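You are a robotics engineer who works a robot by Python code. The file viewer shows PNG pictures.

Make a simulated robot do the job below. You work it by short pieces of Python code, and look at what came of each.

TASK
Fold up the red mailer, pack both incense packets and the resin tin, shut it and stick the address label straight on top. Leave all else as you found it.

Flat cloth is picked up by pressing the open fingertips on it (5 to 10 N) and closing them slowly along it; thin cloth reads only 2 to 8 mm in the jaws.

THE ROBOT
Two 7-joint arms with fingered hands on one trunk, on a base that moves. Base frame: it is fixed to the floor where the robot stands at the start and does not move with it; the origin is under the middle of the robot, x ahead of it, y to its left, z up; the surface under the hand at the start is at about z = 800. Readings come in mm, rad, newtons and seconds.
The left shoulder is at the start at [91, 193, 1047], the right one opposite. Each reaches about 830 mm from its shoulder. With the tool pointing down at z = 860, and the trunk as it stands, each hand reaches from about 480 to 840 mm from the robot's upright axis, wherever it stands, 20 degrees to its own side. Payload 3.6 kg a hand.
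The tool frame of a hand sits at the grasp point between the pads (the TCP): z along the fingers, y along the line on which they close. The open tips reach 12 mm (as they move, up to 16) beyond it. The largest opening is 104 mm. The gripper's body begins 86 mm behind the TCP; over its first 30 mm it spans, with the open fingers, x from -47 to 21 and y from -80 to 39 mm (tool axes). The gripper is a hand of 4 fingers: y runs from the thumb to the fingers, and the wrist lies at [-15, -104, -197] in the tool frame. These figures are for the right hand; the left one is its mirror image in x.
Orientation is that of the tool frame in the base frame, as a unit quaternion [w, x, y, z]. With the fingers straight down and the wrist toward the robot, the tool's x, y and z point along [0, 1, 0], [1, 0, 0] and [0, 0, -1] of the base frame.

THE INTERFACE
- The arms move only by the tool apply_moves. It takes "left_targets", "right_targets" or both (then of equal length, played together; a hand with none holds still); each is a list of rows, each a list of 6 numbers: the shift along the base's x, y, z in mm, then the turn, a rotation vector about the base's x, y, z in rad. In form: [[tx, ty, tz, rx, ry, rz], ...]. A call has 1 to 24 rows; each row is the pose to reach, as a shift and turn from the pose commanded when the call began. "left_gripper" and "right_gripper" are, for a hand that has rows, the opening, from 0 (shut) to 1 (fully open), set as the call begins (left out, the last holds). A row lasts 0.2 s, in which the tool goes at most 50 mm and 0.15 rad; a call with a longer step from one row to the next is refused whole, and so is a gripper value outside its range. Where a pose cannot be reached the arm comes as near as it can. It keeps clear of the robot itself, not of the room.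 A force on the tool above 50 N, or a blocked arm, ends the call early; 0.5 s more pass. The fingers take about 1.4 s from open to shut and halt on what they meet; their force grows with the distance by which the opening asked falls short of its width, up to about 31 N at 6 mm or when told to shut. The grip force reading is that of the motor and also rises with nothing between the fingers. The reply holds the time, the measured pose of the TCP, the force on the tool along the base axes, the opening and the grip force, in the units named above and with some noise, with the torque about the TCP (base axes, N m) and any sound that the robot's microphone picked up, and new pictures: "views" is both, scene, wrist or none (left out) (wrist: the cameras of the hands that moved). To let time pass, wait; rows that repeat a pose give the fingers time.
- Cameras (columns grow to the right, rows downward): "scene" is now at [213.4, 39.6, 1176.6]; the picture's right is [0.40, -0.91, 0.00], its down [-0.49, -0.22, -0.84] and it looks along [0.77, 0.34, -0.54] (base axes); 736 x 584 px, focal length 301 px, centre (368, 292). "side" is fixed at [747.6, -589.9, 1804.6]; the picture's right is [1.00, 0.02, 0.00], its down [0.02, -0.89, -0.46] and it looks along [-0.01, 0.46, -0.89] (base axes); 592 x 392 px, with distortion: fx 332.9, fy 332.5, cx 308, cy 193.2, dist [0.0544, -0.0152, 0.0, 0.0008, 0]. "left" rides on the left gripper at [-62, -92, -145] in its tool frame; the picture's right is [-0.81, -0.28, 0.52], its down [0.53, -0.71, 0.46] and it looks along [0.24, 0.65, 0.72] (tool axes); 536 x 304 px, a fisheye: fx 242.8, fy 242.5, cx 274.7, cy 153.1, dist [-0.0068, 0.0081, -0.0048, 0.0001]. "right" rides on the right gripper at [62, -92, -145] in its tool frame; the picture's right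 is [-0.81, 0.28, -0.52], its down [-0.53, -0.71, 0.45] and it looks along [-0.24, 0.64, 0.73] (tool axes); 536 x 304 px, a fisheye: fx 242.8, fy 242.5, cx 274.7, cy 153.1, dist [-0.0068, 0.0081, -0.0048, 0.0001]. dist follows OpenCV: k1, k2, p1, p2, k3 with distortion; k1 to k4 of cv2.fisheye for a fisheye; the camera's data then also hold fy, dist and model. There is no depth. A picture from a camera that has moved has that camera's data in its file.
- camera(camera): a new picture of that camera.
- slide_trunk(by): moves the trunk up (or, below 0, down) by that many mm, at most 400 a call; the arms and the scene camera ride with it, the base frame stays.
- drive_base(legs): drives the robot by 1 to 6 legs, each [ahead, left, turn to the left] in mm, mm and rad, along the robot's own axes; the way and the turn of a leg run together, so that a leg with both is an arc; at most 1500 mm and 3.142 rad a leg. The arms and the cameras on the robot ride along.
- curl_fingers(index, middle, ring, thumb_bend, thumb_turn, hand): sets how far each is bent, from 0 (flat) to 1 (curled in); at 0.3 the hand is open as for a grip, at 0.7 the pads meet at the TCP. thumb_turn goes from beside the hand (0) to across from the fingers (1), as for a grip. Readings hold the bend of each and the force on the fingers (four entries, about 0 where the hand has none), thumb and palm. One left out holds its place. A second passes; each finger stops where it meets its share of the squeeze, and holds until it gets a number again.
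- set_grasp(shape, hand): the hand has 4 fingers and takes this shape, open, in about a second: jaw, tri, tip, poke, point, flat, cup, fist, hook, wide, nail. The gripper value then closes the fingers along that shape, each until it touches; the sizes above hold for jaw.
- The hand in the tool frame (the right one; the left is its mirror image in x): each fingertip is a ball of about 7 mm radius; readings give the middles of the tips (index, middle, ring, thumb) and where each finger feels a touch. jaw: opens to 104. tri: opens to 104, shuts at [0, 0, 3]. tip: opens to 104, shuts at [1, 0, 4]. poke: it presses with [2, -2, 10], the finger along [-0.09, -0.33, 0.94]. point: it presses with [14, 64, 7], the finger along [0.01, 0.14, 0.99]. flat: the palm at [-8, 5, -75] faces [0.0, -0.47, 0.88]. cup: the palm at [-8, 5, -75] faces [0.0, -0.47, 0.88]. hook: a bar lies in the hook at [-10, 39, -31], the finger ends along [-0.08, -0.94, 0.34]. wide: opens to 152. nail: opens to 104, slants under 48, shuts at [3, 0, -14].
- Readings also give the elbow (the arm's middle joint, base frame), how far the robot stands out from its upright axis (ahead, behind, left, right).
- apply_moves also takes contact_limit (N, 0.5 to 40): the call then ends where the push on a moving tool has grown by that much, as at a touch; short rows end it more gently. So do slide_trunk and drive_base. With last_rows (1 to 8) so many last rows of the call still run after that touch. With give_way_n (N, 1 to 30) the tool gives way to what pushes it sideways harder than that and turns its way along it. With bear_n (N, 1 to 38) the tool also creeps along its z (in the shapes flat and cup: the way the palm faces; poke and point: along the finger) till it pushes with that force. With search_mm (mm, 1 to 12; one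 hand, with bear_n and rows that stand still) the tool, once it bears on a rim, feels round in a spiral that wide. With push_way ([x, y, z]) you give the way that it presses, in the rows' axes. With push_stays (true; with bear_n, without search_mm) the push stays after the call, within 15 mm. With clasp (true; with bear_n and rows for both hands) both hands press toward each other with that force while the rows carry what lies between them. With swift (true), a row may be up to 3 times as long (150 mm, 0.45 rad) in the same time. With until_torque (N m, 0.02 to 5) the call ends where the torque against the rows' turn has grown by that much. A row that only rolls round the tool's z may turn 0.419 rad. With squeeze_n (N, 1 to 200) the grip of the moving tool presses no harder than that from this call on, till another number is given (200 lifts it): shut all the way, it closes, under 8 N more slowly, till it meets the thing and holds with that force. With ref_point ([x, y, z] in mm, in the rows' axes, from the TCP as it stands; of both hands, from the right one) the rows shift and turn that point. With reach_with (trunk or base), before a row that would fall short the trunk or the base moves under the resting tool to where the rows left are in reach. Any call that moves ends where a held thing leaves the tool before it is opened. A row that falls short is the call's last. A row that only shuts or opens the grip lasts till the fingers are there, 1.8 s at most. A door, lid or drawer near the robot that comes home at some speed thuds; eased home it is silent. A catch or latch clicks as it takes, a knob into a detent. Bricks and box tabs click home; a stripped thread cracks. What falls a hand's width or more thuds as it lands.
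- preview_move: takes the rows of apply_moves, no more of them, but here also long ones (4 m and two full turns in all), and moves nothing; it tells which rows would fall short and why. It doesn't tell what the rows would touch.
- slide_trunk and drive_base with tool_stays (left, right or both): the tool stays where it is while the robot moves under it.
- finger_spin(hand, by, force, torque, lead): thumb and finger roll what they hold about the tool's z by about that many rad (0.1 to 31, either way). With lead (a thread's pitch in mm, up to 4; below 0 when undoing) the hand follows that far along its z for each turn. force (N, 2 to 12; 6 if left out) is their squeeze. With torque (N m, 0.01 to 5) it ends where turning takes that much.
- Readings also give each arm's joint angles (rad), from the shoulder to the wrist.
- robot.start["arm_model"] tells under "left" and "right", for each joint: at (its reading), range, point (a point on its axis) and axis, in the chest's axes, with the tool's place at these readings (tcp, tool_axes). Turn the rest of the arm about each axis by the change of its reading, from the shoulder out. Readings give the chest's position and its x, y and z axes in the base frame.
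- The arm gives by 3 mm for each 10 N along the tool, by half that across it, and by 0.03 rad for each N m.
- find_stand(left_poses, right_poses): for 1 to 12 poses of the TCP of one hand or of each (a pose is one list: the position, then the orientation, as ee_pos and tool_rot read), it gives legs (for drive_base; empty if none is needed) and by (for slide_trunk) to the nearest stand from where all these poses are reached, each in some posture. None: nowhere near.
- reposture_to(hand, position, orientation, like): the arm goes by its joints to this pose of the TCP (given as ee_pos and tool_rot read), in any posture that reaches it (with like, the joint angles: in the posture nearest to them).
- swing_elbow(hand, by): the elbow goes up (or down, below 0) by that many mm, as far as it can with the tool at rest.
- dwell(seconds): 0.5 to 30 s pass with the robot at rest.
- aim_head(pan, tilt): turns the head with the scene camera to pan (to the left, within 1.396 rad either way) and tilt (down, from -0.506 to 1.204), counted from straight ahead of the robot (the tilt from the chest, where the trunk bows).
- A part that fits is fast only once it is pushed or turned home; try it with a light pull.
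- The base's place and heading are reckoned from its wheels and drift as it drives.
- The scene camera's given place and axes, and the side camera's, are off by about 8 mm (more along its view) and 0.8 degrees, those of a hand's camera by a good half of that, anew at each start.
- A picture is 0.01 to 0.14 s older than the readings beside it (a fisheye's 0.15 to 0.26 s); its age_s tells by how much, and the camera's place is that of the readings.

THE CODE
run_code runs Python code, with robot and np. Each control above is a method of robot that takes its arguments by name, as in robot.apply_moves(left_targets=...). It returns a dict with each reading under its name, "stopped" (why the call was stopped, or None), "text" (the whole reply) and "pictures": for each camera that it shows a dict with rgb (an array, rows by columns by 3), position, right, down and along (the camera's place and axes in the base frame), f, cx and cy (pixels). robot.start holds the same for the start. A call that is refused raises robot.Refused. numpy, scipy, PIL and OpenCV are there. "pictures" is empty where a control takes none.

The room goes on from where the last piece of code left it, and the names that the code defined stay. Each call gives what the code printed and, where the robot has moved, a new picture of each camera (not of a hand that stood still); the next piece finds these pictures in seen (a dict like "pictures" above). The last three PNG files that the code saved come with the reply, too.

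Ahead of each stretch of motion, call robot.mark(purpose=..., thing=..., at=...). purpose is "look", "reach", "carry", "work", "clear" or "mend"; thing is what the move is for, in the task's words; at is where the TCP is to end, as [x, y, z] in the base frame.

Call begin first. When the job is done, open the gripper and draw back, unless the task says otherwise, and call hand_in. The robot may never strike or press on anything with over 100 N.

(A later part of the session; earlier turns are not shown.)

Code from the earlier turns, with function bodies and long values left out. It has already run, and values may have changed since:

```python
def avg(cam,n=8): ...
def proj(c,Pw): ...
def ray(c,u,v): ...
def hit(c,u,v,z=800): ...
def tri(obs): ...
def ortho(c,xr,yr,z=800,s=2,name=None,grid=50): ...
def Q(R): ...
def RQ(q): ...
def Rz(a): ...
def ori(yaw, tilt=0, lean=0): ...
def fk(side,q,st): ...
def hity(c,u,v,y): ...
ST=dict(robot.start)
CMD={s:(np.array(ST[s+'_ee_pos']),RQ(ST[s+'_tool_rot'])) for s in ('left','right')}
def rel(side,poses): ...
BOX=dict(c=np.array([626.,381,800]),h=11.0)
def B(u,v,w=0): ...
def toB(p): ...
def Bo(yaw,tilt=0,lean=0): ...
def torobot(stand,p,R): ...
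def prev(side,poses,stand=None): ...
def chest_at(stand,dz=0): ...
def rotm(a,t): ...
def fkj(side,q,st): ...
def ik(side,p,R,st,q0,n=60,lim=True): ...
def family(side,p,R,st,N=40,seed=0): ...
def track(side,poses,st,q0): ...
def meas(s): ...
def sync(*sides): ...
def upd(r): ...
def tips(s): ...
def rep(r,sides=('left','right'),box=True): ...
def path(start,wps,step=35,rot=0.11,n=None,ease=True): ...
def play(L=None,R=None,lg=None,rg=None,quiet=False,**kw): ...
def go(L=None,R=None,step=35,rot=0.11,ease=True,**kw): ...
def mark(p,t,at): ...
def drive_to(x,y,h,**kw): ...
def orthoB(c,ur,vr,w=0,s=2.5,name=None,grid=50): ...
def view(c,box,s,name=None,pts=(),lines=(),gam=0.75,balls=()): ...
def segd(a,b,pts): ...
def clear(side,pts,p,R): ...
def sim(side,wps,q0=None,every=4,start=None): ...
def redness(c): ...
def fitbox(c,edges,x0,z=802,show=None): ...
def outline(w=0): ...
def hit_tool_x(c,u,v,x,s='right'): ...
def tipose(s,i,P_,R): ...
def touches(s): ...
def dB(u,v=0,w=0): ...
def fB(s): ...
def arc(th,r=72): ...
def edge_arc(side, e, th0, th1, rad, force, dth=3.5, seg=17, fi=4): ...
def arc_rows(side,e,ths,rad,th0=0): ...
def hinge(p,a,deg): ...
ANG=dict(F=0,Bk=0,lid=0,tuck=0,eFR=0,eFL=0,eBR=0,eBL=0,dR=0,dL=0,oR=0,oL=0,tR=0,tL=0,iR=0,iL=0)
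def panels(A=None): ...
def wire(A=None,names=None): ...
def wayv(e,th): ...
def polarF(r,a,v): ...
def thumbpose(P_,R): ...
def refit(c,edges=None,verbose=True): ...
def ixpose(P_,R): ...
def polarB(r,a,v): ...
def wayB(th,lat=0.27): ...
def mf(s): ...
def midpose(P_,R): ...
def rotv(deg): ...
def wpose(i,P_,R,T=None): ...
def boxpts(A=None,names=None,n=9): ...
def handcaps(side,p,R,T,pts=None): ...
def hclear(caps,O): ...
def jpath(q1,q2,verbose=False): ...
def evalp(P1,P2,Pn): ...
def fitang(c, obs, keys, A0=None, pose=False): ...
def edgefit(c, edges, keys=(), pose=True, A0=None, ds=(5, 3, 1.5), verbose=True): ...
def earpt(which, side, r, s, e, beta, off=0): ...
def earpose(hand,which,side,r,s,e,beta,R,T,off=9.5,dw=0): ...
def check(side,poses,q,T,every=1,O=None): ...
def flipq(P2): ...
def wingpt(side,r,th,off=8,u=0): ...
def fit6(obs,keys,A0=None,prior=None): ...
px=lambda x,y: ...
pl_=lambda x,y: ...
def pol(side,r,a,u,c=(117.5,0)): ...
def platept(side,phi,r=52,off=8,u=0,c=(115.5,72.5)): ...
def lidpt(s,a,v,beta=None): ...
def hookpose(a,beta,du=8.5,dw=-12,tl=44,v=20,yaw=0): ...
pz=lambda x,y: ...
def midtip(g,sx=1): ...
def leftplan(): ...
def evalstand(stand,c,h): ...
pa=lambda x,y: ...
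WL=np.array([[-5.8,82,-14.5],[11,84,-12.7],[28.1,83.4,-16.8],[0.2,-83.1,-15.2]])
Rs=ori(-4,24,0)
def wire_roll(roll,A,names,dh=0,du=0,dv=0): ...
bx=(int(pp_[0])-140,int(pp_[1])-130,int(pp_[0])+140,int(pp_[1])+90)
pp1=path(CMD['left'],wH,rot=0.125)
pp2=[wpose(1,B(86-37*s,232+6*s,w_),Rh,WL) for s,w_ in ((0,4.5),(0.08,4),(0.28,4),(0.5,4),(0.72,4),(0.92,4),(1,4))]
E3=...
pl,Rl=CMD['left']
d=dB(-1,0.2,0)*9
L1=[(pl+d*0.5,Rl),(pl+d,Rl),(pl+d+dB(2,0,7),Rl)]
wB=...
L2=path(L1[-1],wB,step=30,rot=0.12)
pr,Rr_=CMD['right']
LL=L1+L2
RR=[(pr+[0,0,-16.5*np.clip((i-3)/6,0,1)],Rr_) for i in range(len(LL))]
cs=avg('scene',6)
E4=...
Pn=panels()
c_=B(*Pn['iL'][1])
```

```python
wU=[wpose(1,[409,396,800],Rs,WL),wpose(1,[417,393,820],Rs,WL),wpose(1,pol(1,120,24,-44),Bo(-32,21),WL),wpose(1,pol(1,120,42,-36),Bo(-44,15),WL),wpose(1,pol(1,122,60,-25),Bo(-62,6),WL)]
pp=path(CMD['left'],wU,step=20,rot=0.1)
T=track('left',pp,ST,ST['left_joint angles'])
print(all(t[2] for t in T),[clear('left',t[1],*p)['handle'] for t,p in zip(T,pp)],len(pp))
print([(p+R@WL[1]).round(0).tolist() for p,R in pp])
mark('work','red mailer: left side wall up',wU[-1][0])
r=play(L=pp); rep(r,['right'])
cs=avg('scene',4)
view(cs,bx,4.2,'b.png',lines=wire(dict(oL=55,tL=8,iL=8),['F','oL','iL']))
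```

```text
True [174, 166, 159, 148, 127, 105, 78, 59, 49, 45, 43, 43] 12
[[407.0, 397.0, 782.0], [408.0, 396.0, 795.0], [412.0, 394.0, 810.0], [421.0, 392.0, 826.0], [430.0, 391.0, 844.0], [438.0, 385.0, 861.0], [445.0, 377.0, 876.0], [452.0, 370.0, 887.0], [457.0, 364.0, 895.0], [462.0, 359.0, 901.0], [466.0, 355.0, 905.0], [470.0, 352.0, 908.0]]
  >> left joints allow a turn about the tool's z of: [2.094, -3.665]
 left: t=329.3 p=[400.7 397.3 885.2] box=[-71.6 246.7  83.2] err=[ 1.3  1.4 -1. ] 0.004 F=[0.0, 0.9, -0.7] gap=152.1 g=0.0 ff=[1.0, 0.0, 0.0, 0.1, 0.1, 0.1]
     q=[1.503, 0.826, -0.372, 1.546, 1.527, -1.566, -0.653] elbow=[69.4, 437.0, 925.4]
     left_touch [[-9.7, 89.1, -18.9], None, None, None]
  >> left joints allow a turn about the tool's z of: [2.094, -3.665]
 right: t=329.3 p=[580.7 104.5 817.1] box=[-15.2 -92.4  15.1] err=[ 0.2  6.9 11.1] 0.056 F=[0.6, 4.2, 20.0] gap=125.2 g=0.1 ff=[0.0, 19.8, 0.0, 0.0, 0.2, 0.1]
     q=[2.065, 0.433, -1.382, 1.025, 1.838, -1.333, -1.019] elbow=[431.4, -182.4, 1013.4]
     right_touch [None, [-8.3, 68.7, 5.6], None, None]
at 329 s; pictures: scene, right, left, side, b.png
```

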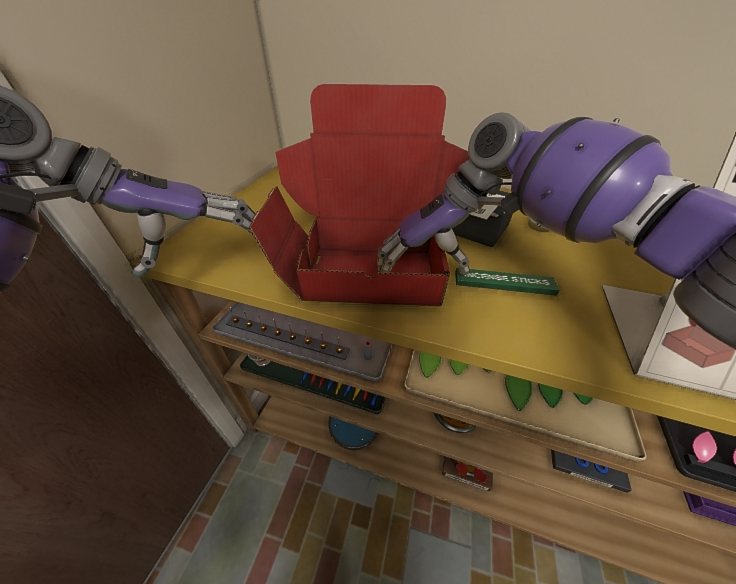

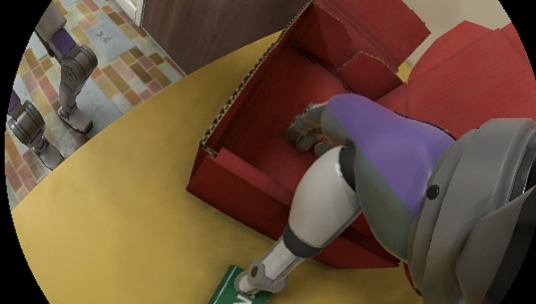

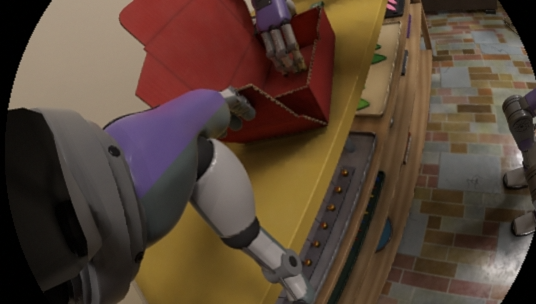

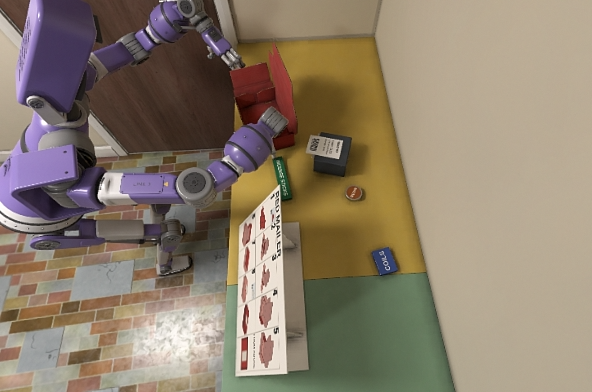

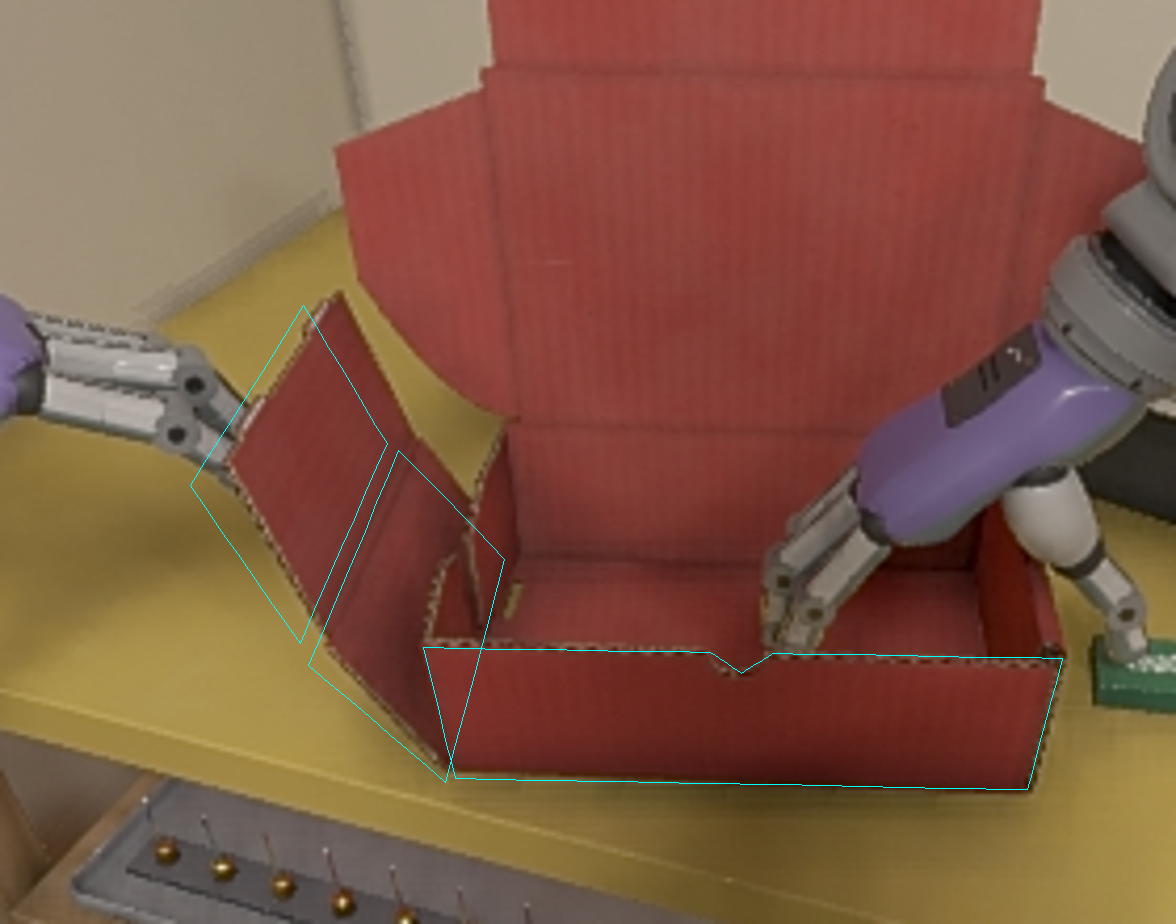

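```python
cs=avg('scene',8)
ANG.update(oL=58,tL=8,iL=8,eBL=90,eFL=88); BOX['h']=20.3
E5=[('base',0,1,0.05,0.9),('iL',2,3,0.1,0.95),('iL',1,2,0.3,0.9),('iL',0,1,0.1,0.6),('oL',0,1),('dL',3,4),('dL',5,6),('tuck',0,1),('tuck',3,4,0.3,0.9),('tuck',6,7),('oR',0,1)]
edgefit(cs,E5,keys=('Bk','oL','iL'))
view(cs,bx,4.2,'b.png',lines=wire(None,['F','Bk','lid','oL','iL','eBL','eFL','oR']))
wV=[wpose(1,pol(1,124,75,-12),Bo(-80,1),WL),wpose(1,pol(1,124,86,-7),Bo(-86,0),WL)]+[wpose(1,platept(1,f,52,8,-5),Bo(-88,t),WL) for f,t in ((15,2),(35,3),(52,4),(70,5))]
pp=path(CMD['left'],wV,step=22,rot=0.11)
q=check('left',pp,ST['left_joint angles'],WL,O=boxpts(names=['dL','lid','F']))
```

```text
box [561.4  195.47 802.  ] 20.71 {'Bk': 87.2, 'oL': 62.1, 'iL': 5.2} [0.7  0.64 0.65 0.58 0.39 0.71 0.61 0.73 0.69 0.74 0.37]
0 True [-73. 243.  89.] tips [[-44.0, 168.0, 111.0], [-13.0, 181.0, 113.0], [-110.0, 319.0, 97.0]] el [ 84. 433. 936.] {'handle': 43, 'wall': 70} blk 339 stk 327 O 66
1 True [-64. 240.  94.] tips [[-40.0, 162.0, 114.0], [-8.0, 174.0, 117.0], [-94.0, 318.0, 104.0]] el [104. 428. 946.] {'handle': 45, 'wall': 71} blk 331 stk 323 O 66
2 True [-52. 236. 100.] tips [[-35.0, 156.0, 118.0], [-2.0, 164.0, 121.0], [-74.0, 316.0, 112.0]] el [129. 420. 961.] {'handle': 48, 'wall': 75} blk 321 stk 317 O 67
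3 True [-37. 230. 106.] tips [[-29.0, 148.0, 122.0], [5.0, 153.0, 124.0], [-51.0, 312.0, 120.0]] el [157. 408. 982.] {'handle': 54, 'wall': 81} blk 308 stk 311 O 66
4 True [-24. 210. 111.] tips [[-24.0, 127.0, 126.0], [10.0, 128.0, 128.0], [-30.0, 293.0, 126.0]] el [ 183.  391. 1001.] {'handle': 73, 'wall': 99} blk 285 stk 291 O 54
5 True [-19. 188. 108.] tips [[-22.0, 107.0, 126.0], [12.0, 107.0, 128.0], [-21.0, 272.0, 120.0]] el [ 194.  381. 1001.] {'handle': 85, 'wall': 110} blk 265 stk 272 O 49
6 True [-19. 171. 100.] tips [[-22.0, 89.0, 119.0], [12.0, 89.0, 121.0], [-22.0, 254.0, 110.0]] el [195. 377. 990.] {'handle': 95, 'wall': 120} blk 250 stk 253 O 49
7 True [-19. 159.  89.] tips [[-22.0, 78.0, 110.0], [12.0, 78.0, 112.0], [-22.0, 243.0, 98.0]] el [195. 375. 981.] {'handle': 101, 'wall': 126} blk 238 stk 239 O 48
8 True [-19. 152.  78.] tips [[-22.0, 71.0, 99.0], [12.0, 71.0, 102.0], [-22.0, 236.0, 86.0]] el [194. 373. 973.] {'handle': 105, 'wall': 130} blk 231 stk 229 O 47
at 329 s; pictures: b.png
```

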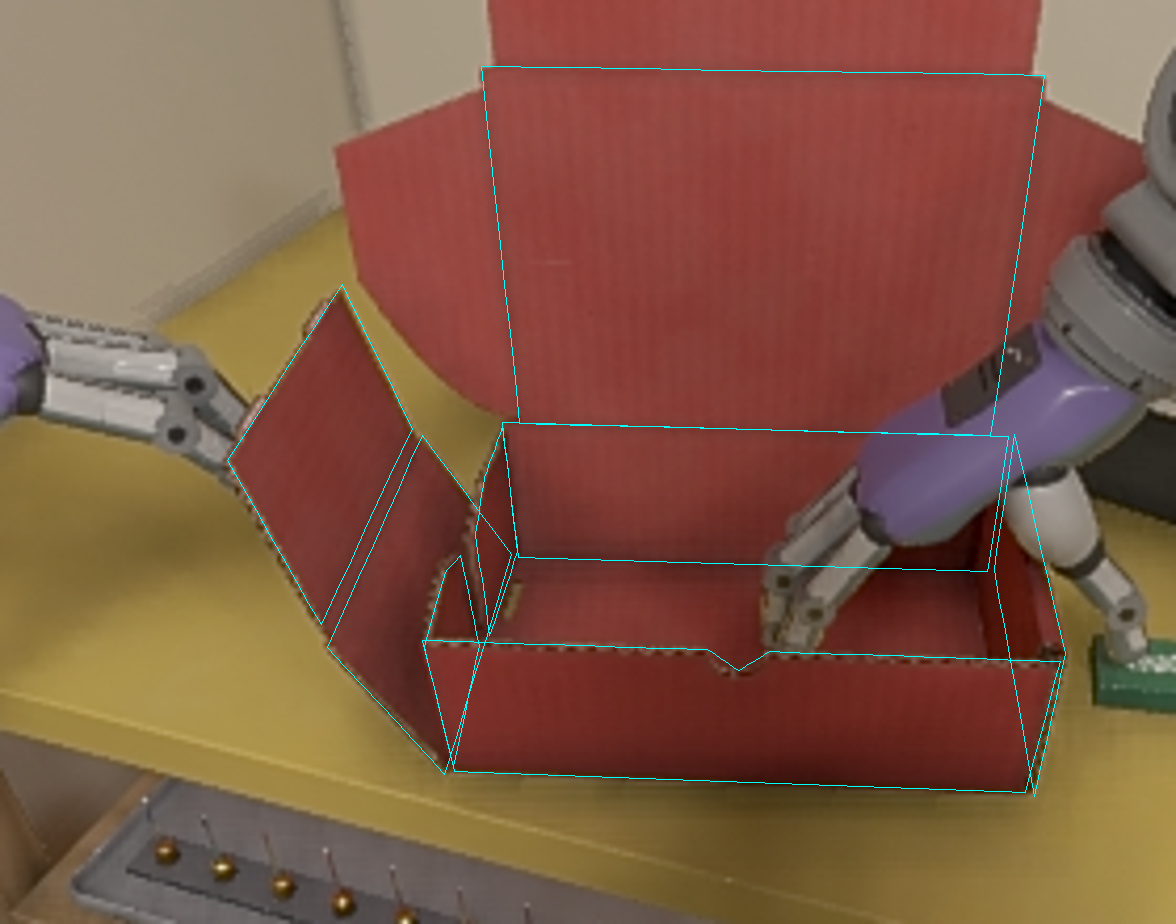

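```python
pp=path(CMD['left'],wV,step=17,rot=0.1)
mark('work','red mailer: left inner wall over',wV[-1][0])
r=play(L=pp); rep(r,['right'])
cs=avg('scene',4)
view(cs,bx,4.2,'b.png',lines=wire(dict(oL=88,tL=40,iL=32),['F','oL','iL']))
```

```text
>> left joints allow a turn about the tool's z of: [0.349, -3.665]
 left: t=332.0 p=[489.4 331.4 879. ] box=[-19.3 152.6  77. ] err=[-0.8  0.9 -0.8] 0.004 F=[-1.0, 1.6, 1.5] gap=151.7 g=0.0 ff=[0.0, 2.0, 0.1, 0.1, 0.0, 0.1]
     q=[1.845, 0.429, -0.569, 0.946, 1.489, -1.754, -1.161] elbow=[194.6, 373.5, 970.8]
     left_touch [None, [6.3, 88.6, -5.8], None, None]
  >> left joints allow a turn about the tool's z of: [0.349, -3.665]
 right: t=332.0 p=[579.9 101.5 816.9] box=[-15.9 -94.4  14.9] err=[-0.6  3.9 10.9] 0.054 F=[-1.4, -4.5, 21.4] gap=124.9 g=0.1 ff=[0.1, 20.8, 0.0, 0.0, 0.0, 0.0]
     q=[2.065, 0.435, -1.381, 1.023, 1.841, -1.34, -1.028] elbow=[433.5, -185.2, 1014.6]
     right_touch [None, [-8.3, 72.5, 5.4], None, None]
at 332 s; pictures: scene, right, left, side, b.png
```

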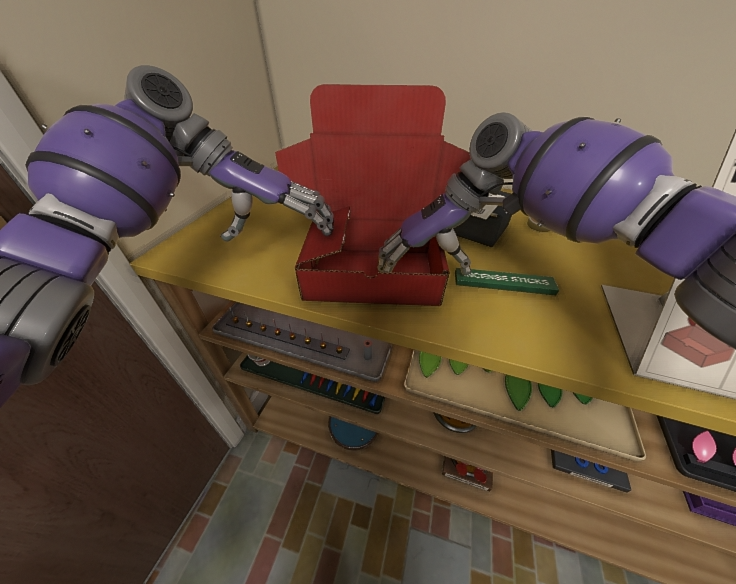

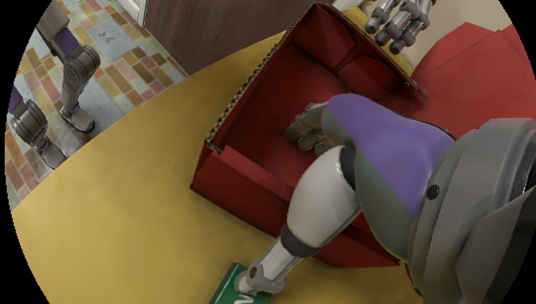

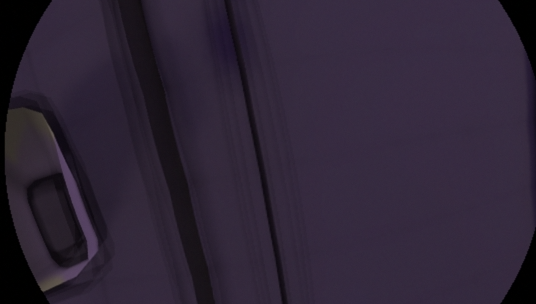

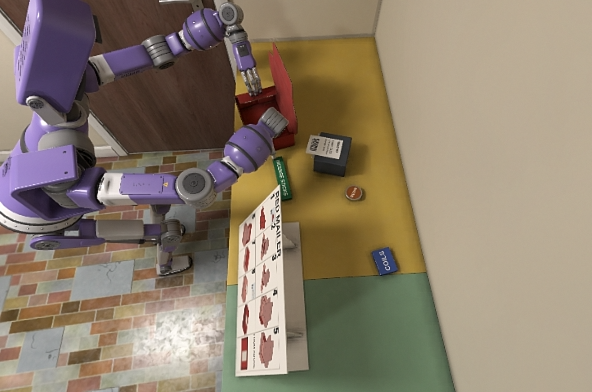

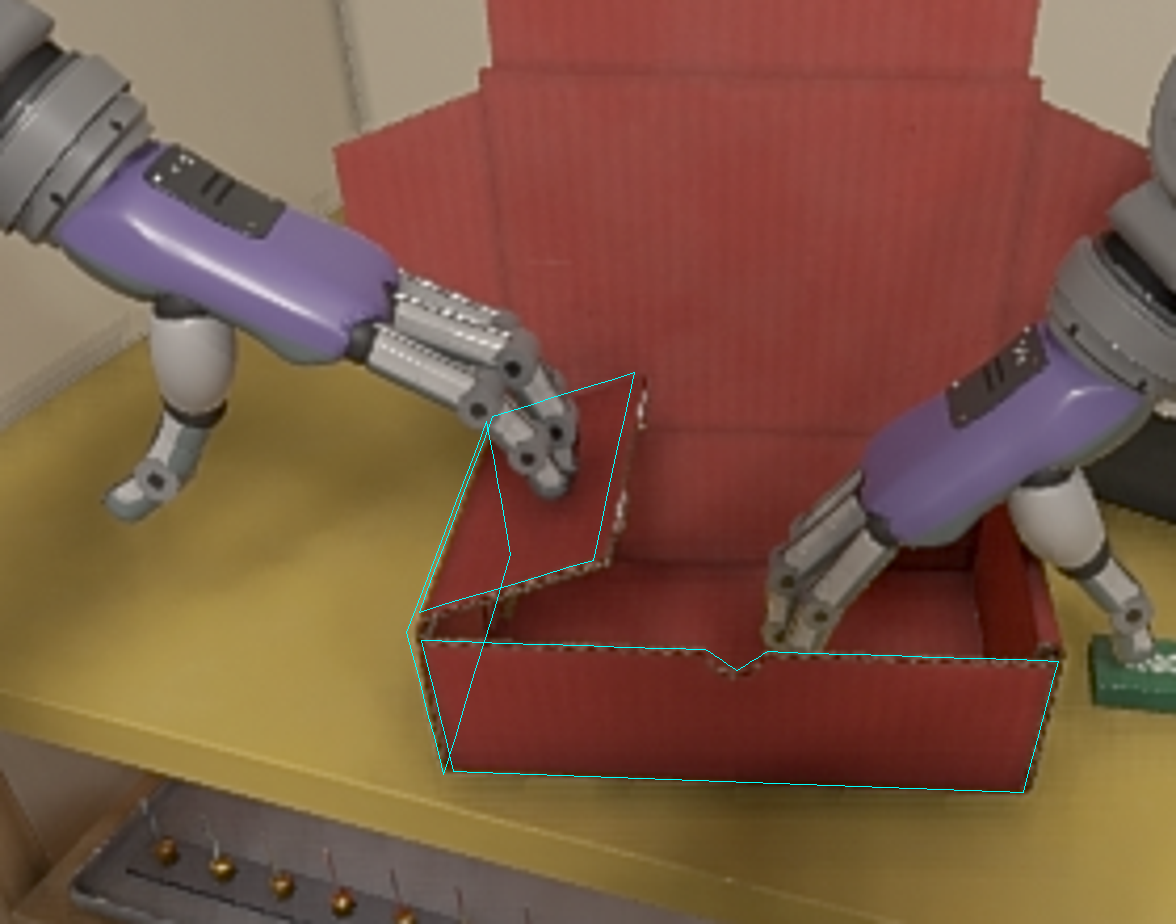

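```python
rows=[]
for i in range(8):
    s=(i+1)/8; g=max(52,152-73*0.2*(i+1)); R_=Bo(-88-2*s,5+5*s)
    rows.append((platept(1,70+32*s,52,8,-3)-R_@midtip(g,-1),R_))
print([toB(p).round(0).tolist() for p,R in rows])
mark('work','red mailer: left inner wall down',B(-14,103,16))
r=play(L=rows,lg=52/152,squeeze_n=15)
if not r['stopped'] and np.linalg.norm(ST['left_contact_force'])<12:
    r=play(L=[(B(-12,97.5,58),Bo(-90,9)),(B(-11,98.5,50),Bo(-90,8)),(B(-10,99,42),Bo(-90,7))],lg=40/152)
if not r['stopped'] and np.linalg.norm(ST['left_contact_force'])<12:
    r=play(L=[(B(-9,102,35),Bo(-90,6)),(B(-8,103,27),Bo(-90,5)),(B(-8,103.5,20),Bo(-90,4)),(B(-8,103.5,16),Bo(-90,4))],lg=31/152)
cs=avg('scene',4); cr=avg('right',4)
view(cs,bx,4.2,'b.png',lines=wire(dict(oL=90,tL=80,iL=80),['F','oL','iL']))
view(cr,(240,0,460,140),5,'c.png',gam=0.55)
```

```text
[[-16.0, 143.0, 81.0], [-16.0, 134.0, 83.0], [-15.0, 126.0, 83.0], [-15.0, 118.0, 81.0], [-15.0, 110.0, 78.0], [-14.0, 103.0, 75.0], [-14.0, 97.0, 72.0], [-14.0, 97.0, 68.0]]
  >> left joints allow a turn about the tool's z of: [0.349, -3.491]
 left: t=334.2 p=[514.8 280.3 870.9] box=[-13.6  95.8  68.9] err=[ 0.7 -0.6  1.3] 0.006 F=[-0.3, 0.8, 2.4] gap=44.5 g=0.0 ff=[2.9, 0.1, 0.1, 0.0, 3.1, 0.1]
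     q=[1.817, 0.335, -0.555, 0.922, 1.497, -1.691, -1.162] elbow=[208.9, 349.6, 961.1]
     left_touch [[-9.8, 27.3, 11.1], None, None, [-1.3, -21.2, 2.9]]
  >> left joints allow a turn about the tool's z of: [0.349, -3.491]
 left: t=335.4 p=[516.3 285.7 844.8] box=[-10.3 100.4  42.8] err=[-0.7  1.2  0.8] 0.006 F=[0.3, 0.7, 3.0] gap=36.1 g=1.9 ff=[1.4, 0.0, 0.9, 0.0, 1.3, 0.0]
     q=[1.806, 0.323, -0.585, 0.885, 1.456, -1.672, -1.201] elbow=[213.8, 346.0, 954.3]
     left_touch [[-6.2, 19.6, 7.0], None, [28.4, 17.8, 3.4], [-0.4, -16.8, 4.6]]
  >> left joints allow a turn about the tool's z of: [0.349, -3.491]
 left: t=337.1 p=[518.3 289.4 820. ] box=[ -7.1 103.1  18. ] err=[ 1. -0.  2.] 0.005 F=[-1.7, -0.2, 6.4] gap=29.6 g=2.8 ff=[3.2, 1.0, 0.5, 0.0, 3.7, 0.0]
     q=[1.792, 0.312, -0.613, 0.852, 1.415, -1.649, -1.237] elbow=[216.3, 344.8, 949.7]
     left_touch [[-6.0, 15.7, 4.9], [10.7, 15.8, 4.7], [26.5, 15.1, 0.5], [-0.3, -13.8, 3.3]]
at 337 s; pictures: scene, left, side, b.png, c.png
```

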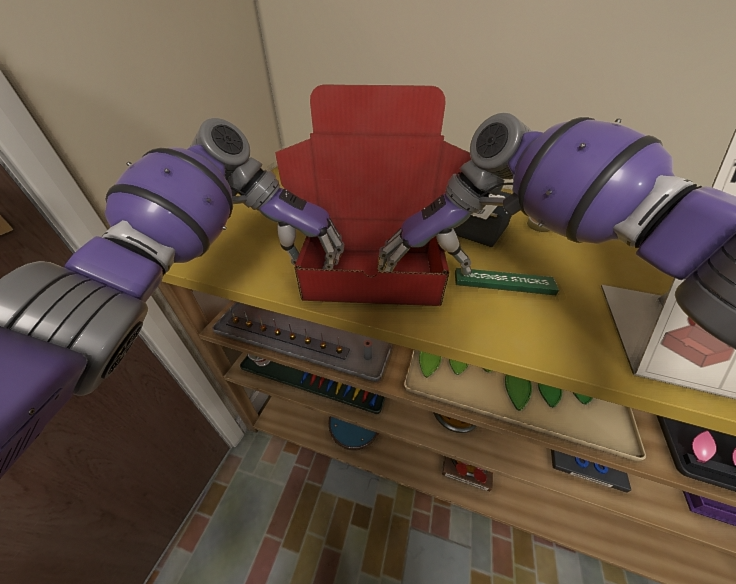

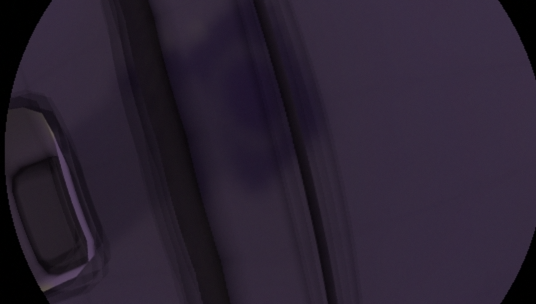

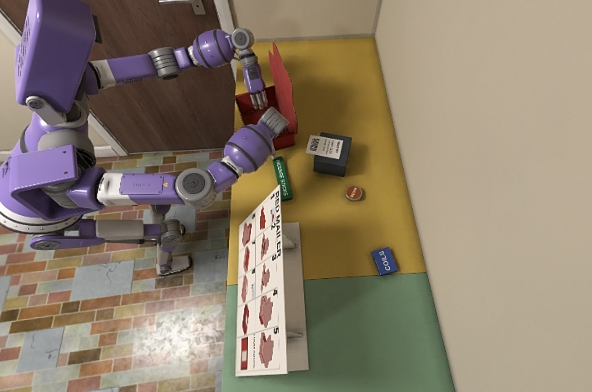

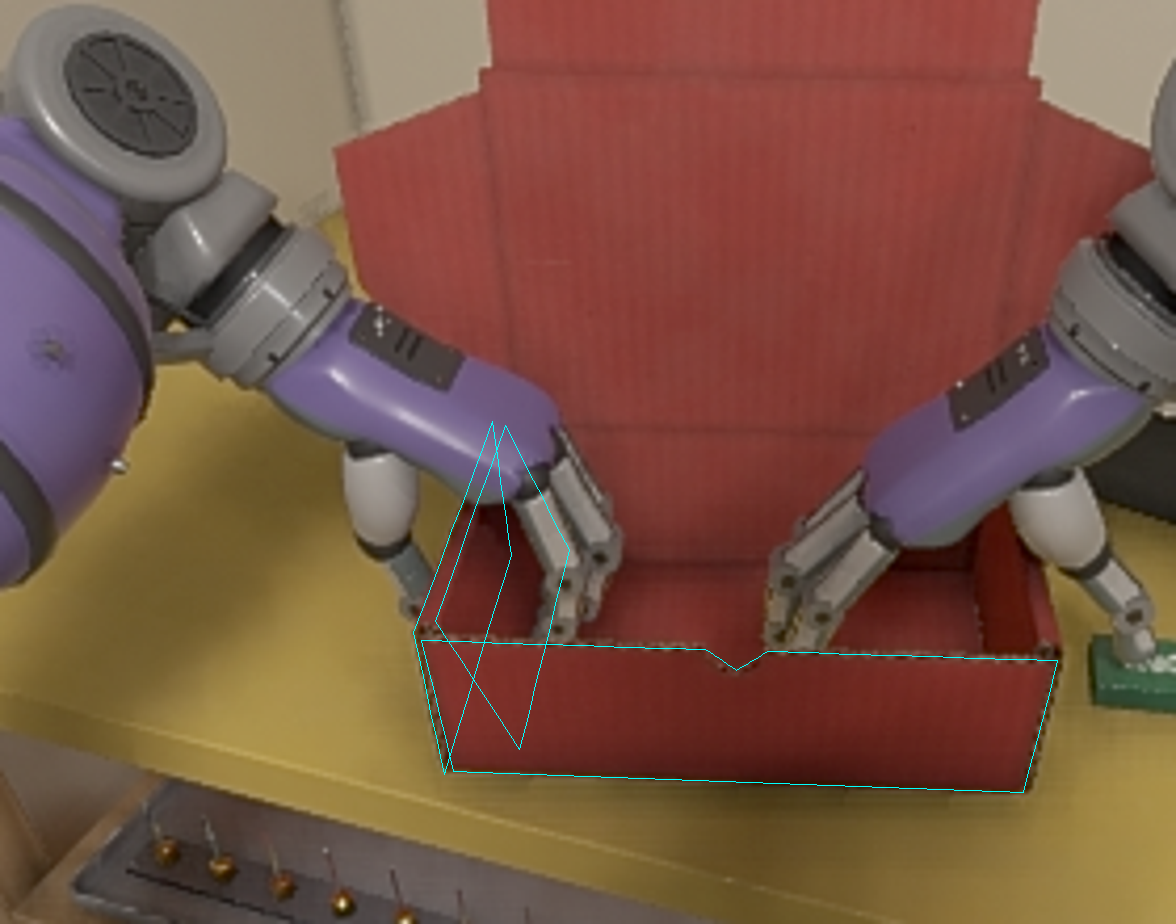

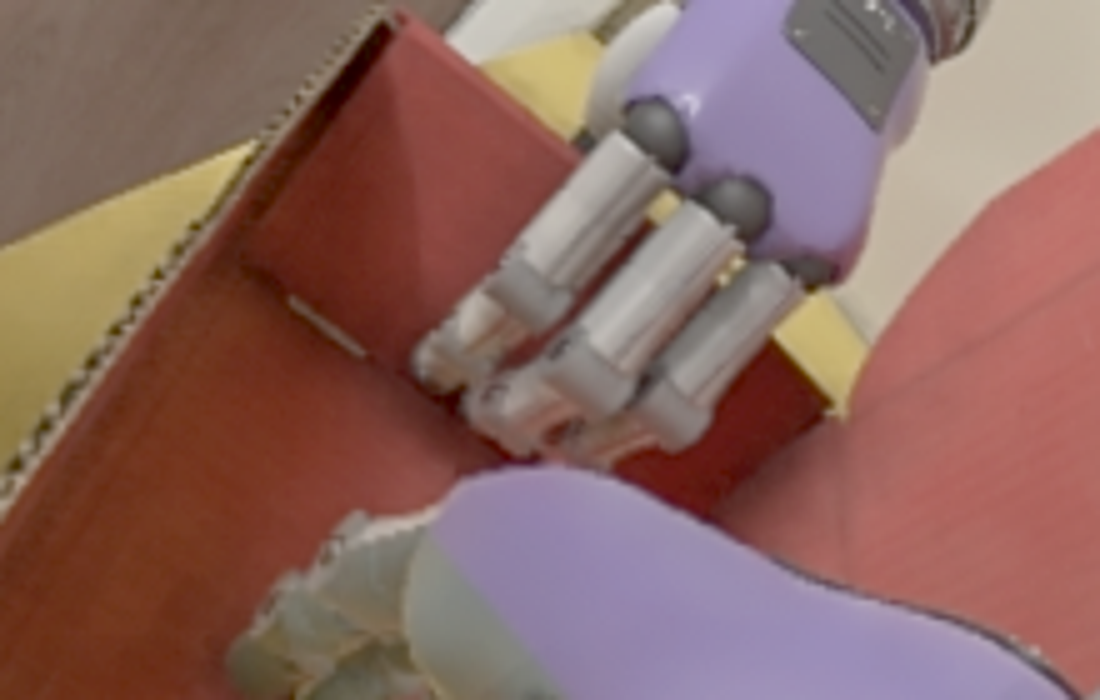

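```python
mark('work','red mailer: left tabs into their slots',B(-8,114,18))
r=play(L=[(B(-8,106,18),Bo(-90,5)),(B(-8,110,19),Bo(-90,7)),(B(-8,113,19),Bo(-90,8.5)),(B(-8,114,19),Bo(-90,9)),(B(-8,114,19),Bo(-90,9))],lg=0,squeeze_n=25)
print(ST['left_fingertips'])
cs=avg('scene',4); cr=avg('right',6)
view(cs,bx,4.2,'b.png')
view(cr,(240,0,460,140),5,'c.png',gam=0.55)
```

```text
>> left joints allow a turn about the tool's z of: [0.175, -3.491]
 left: t=338.6 p=[514.7 301.9 818.5] box=[ -6.  116.1  16.5] err=[ 1.1  2.6 -2.5] 0.002 F=[-0.5, 2.9, -0.2] gap=13.9 g=24.7 ff=[8.8, 2.4, 0.2, 0.1, 14.6, 0.1]
     q=[1.777, 0.333, -0.564, 0.812, 1.466, -1.655, -1.304] elbow=[211.2, 345.5, 948.5]
     left_touch [[-5.6, 5.9, 2.0], [10.3, 6.6, 1.0], None, [-0.1, -2.6, 1.2]]
[[-6.0, 11.4, 4.0], [11.4, 11.4, 2.0], [26.4, 13.1, -1.9], [-0.3, -8.7, 0.8]]
at 339 s; pictures: scene, left, side, b.png, c.png
```

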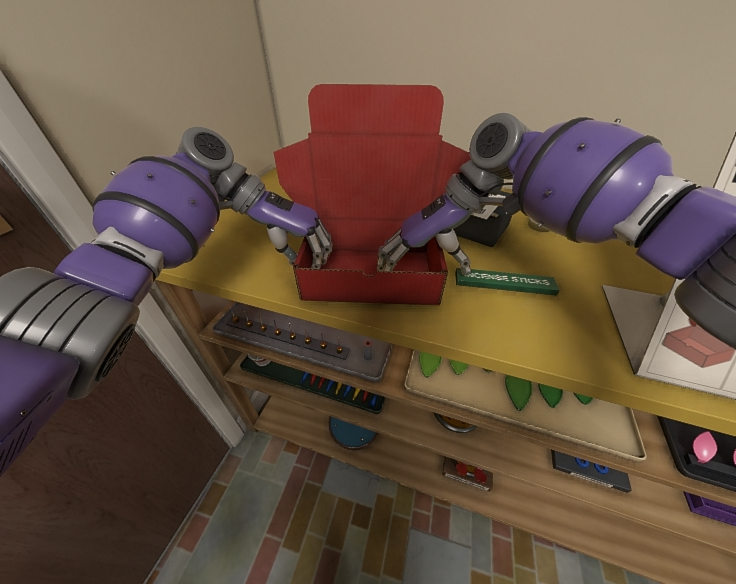

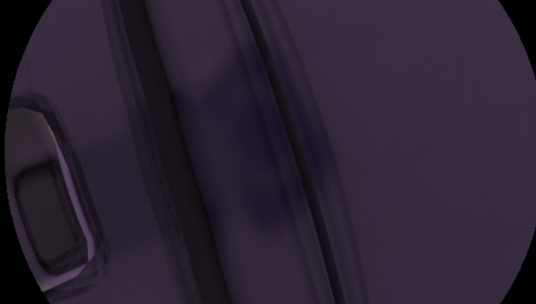

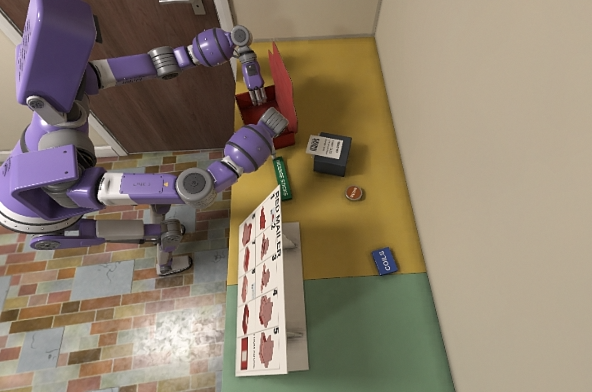

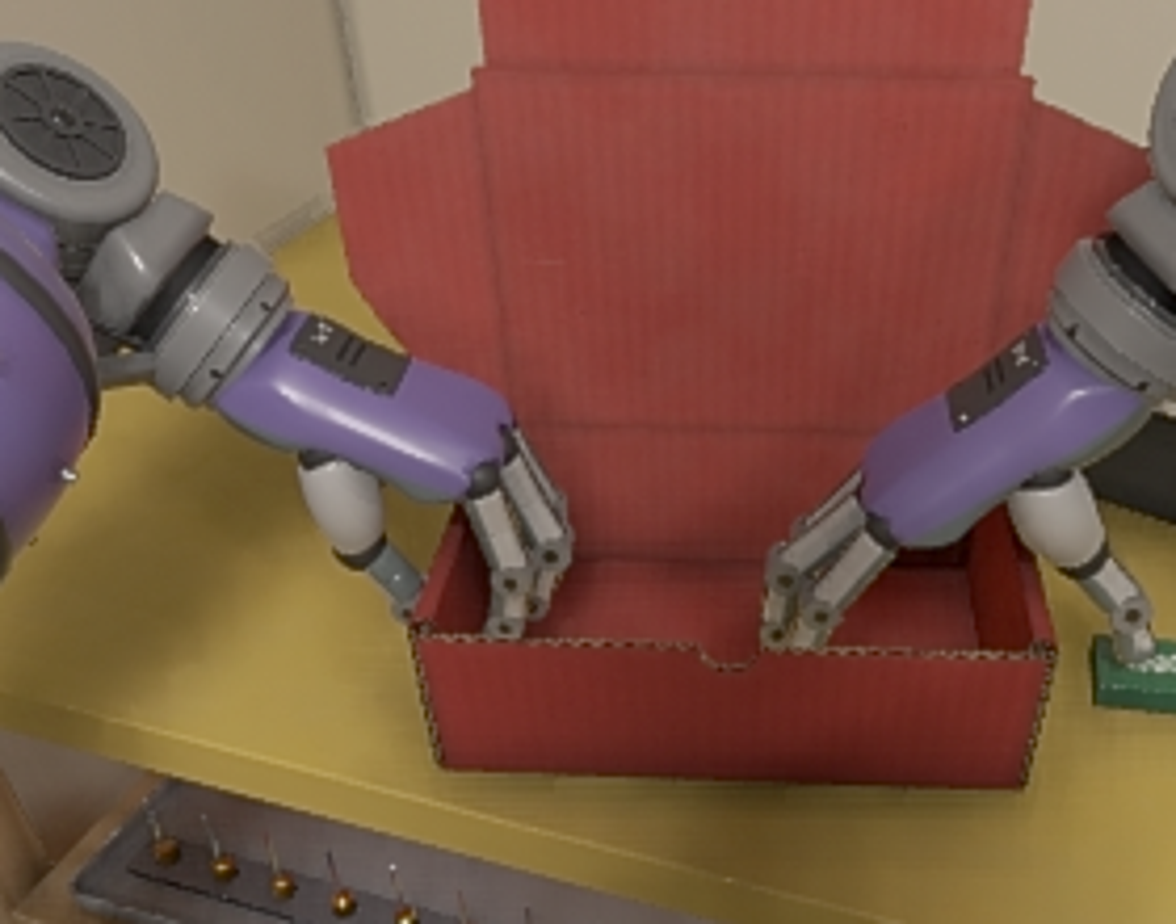

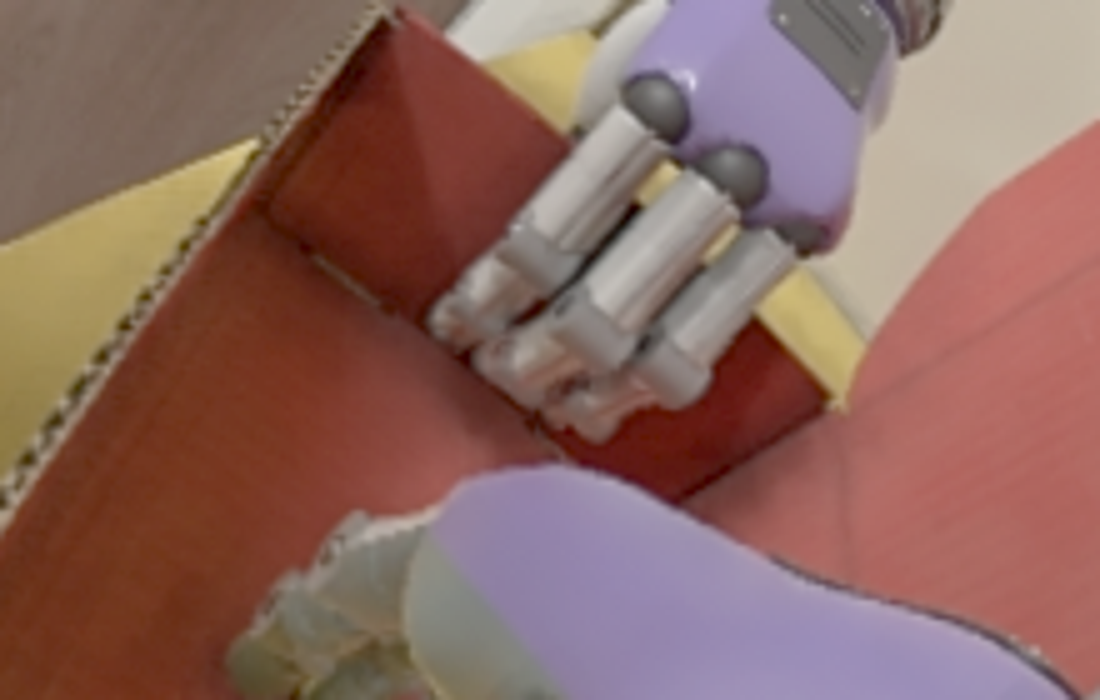

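```python
sync('left'); p0=CMD['left'][0]
rows=[(p0,Bo(-90,t)) for t in (6,2,-2,-6,-10,-10,-10,-10)]
r=play(L=rows,lg=0,squeeze_n=13,bear_n=24,push_way=[0,0,-1])
print(ST['left_fingertips'])
cs=avg('scene',4); cr=avg('right',6)
view(cs,bx,4.2,'b.png')
view(cr,(240,0,460,140),5,'c.png',gam=0.55)
```

```text
>> left joints allow a turn about the tool's z of: [0.349, -2.443]
  >> heard: click, click
 left: t=340.6 p=[515.9 298.4 813.6] box=[ -6.2 112.4  11.6] err=[0. 0. 0.] 0.000 F=[-2.2, -0.2, 22.9] gap=12.6 g=12.7 ff=[22.9, 0.1, 0.1, 0.0, 12.6, 0.0]
     q=[1.843, 0.281, -0.726, 0.871, 1.271, -1.682, -1.173] elbow=[224.8, 331.7, 961.1]
     left_mean force [-2.61, -0.72, 23.14]
     left_touch [[-7.9, 5.7, 7.7], None, None, [0.0, -5.4, 2.5]]
[[-5.6, 8.3, 0.7], [10.6, 10.4, 0.9], [27.1, 11.4, -0.3], [-0.1, -11.2, 1.0]]
at 341 s; pictures: scene, left, side, b.png, c.png
```

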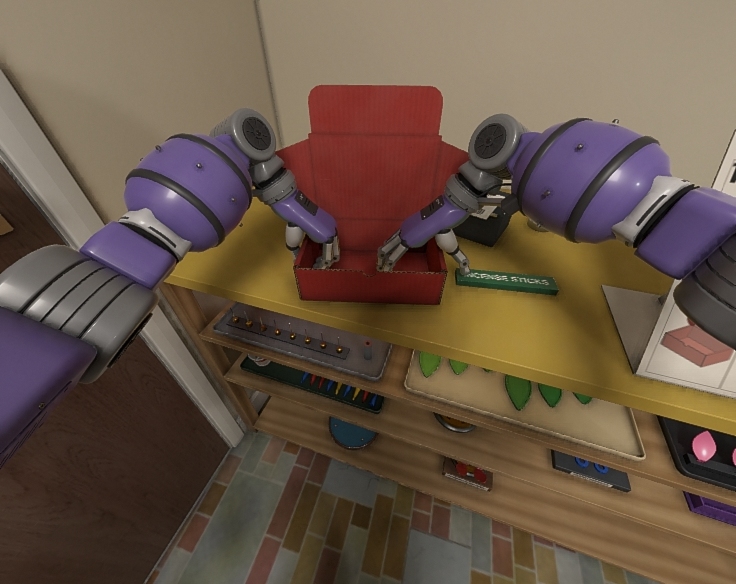

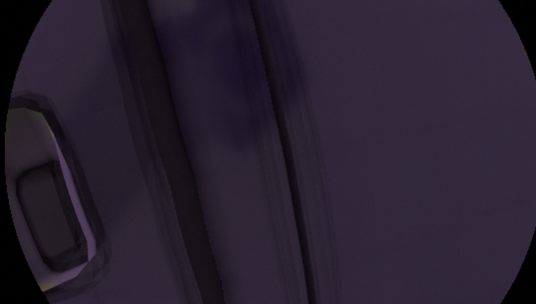

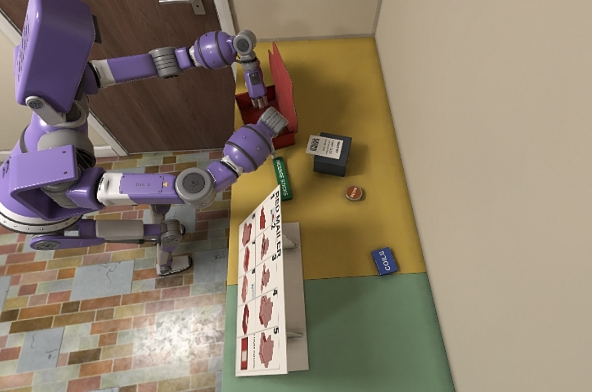

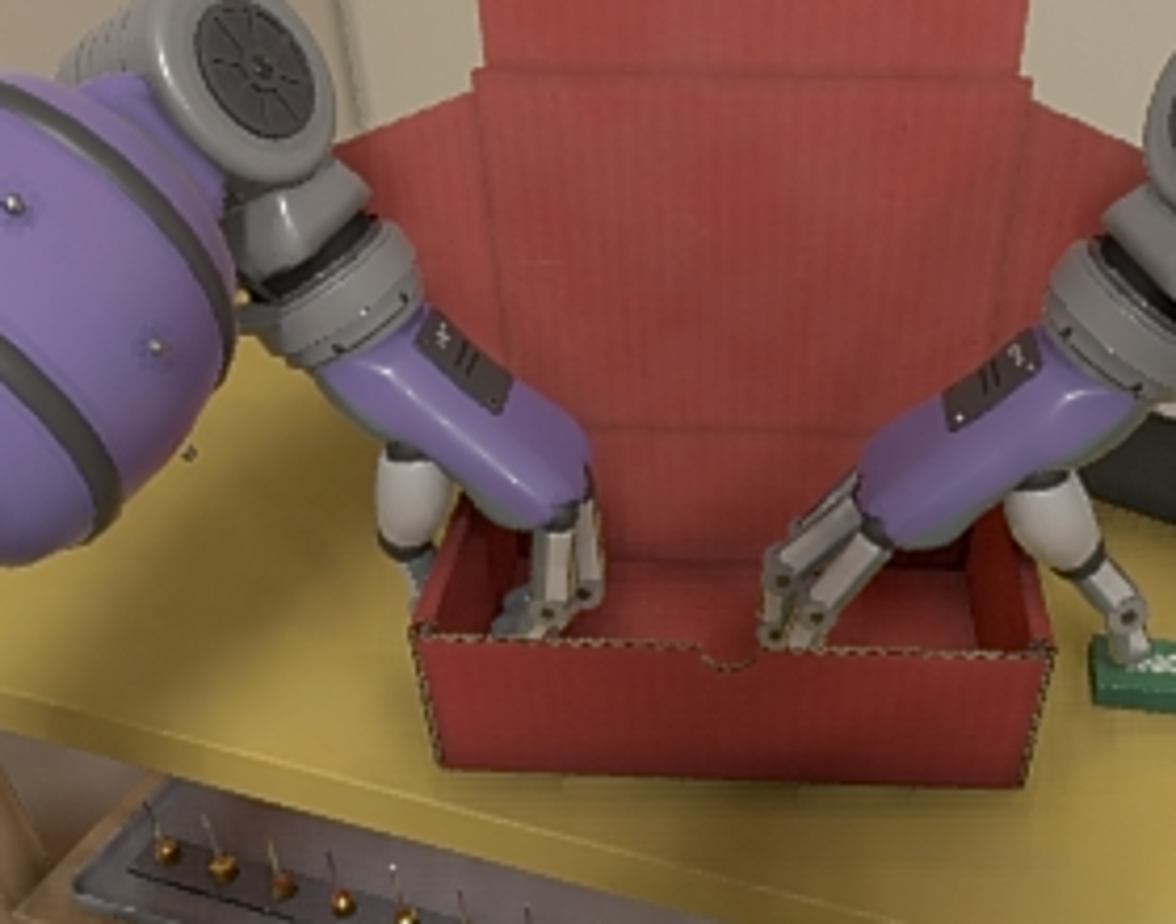

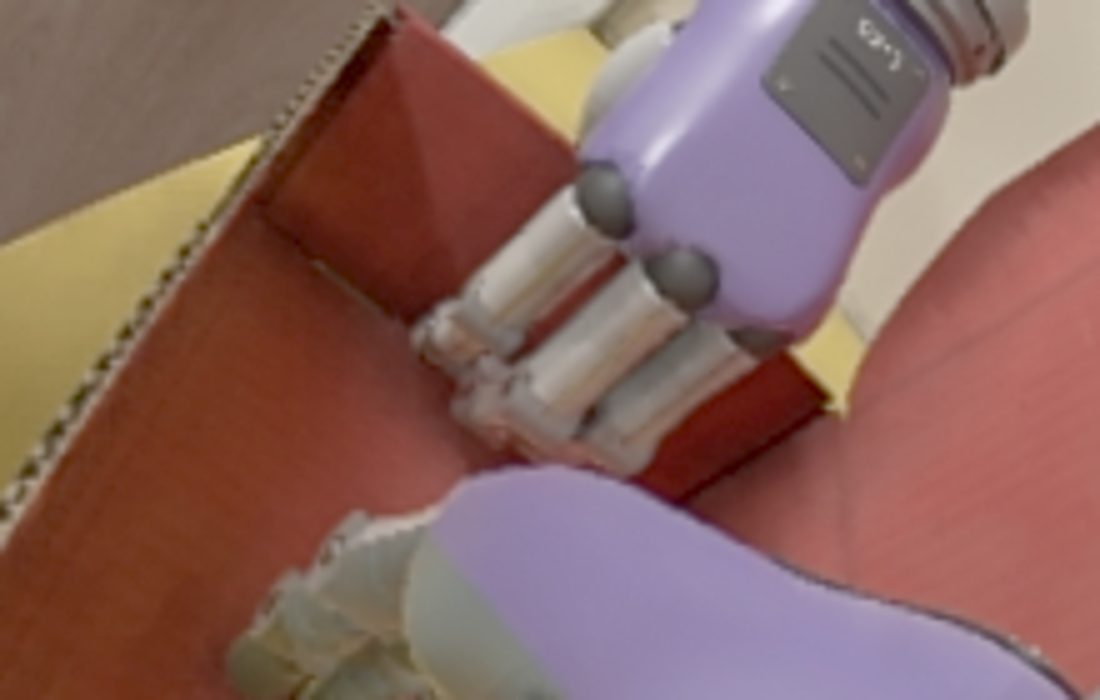

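```python
print(r['text'])
cd=avg('side',12); cs=avg('scene',8)
view(cd,(220,110,440,300),5.5,'a.png',gam=0.8)
view(cs,(420,170,700,320),4.2,'b.png',gam=0.8)
```

```text
time: 340.6
left_ee_pos: [515.9, 298.4, 813.6]
left_tool_rot: [-0.082, 0.98, 0.18, -0.013]
left_contact_force: [-2.2, -0.2, 22.9]
left_mean force: [-2.61, -0.72, 23.14]
left_wrist_torque: [-0.17, 0.12, 0.06]
left_finger_gap: 12.6
left_gripper_force: 12.7
left_shape: wide
left_bend: [0.71, 0.7, 0.68, 0.66, 1.0]
left_finger forces: [22.9, 0.1, 0.1, 0.0, 12.6, 0.0]
left_fingertips: [[-5.6, 8.3, 0.7], [10.6, 10.4, 0.9], [27.1, 11.4, -0.3], [-0.1, -11.2, 1.0]]
left_touch: [[-7.9, 5.7, 7.7], -, -, [0.0, -5.4, 2.5]]
left_joint angles: [1.843, 0.281, -0.726, 0.871, 1.271, -1.682, -1.173]
left_elbow: [224.8, 331.7, 961.1]
right_ee_pos: [579.8, 101.5, 816.7]
right_tool_rot: [0.015, -0.181, 0.981, -0.062]
right_contact_force: [0.5, 1.9, 17.2]
right_mean force: [0.24, 0.92, 18.0]
right_wrist_torque: [1.23, 0.32, -0.05]
right_finger_gap: 126.2
right_gripper_force: 0.1
right_shape: wide
right_bend: [0.25, 0.24, 0.23, 0.0, 1.0]
right_finger forces: [0.1, 17.5, 0.1, 0.0, 0.0, 0.0]
right_fingertips: [[6.1, 68.1, -4.1], [-10.9, 70.7, -3.2], [-28.3, 70.4, -5.2], [0.1, -70.7, -3.4]]
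right_touch: [-, [-8.3, 73.9, 4.3], -, -]
right_joint angles: [2.063, 0.431, -1.384, 1.023, 1.836, -1.335, -1.019]
right_elbow: [431.5, -183.4, 1012.4]
left joints allow a turn about the tool's z of: [0.349, -2.443]
trunk travel left (down, up): [-274.0, 262.0]
robot x, y, heading: [-33.3, -51.8, 0.377]
stands out: [704.0, 290.0, 336.0, 368.0]
chest position: [32.7, -24.3, 1056.8]
chest axes: [[0.7562, 0.3046, -0.5791], [-0.3736, 0.9276, 0.0001], [0.5372, 0.2163, 0.8153]]
head pan, tilt: [0.03, 0.75]
heard: click, click
at 341 s; pictures: a.png, b.png
```

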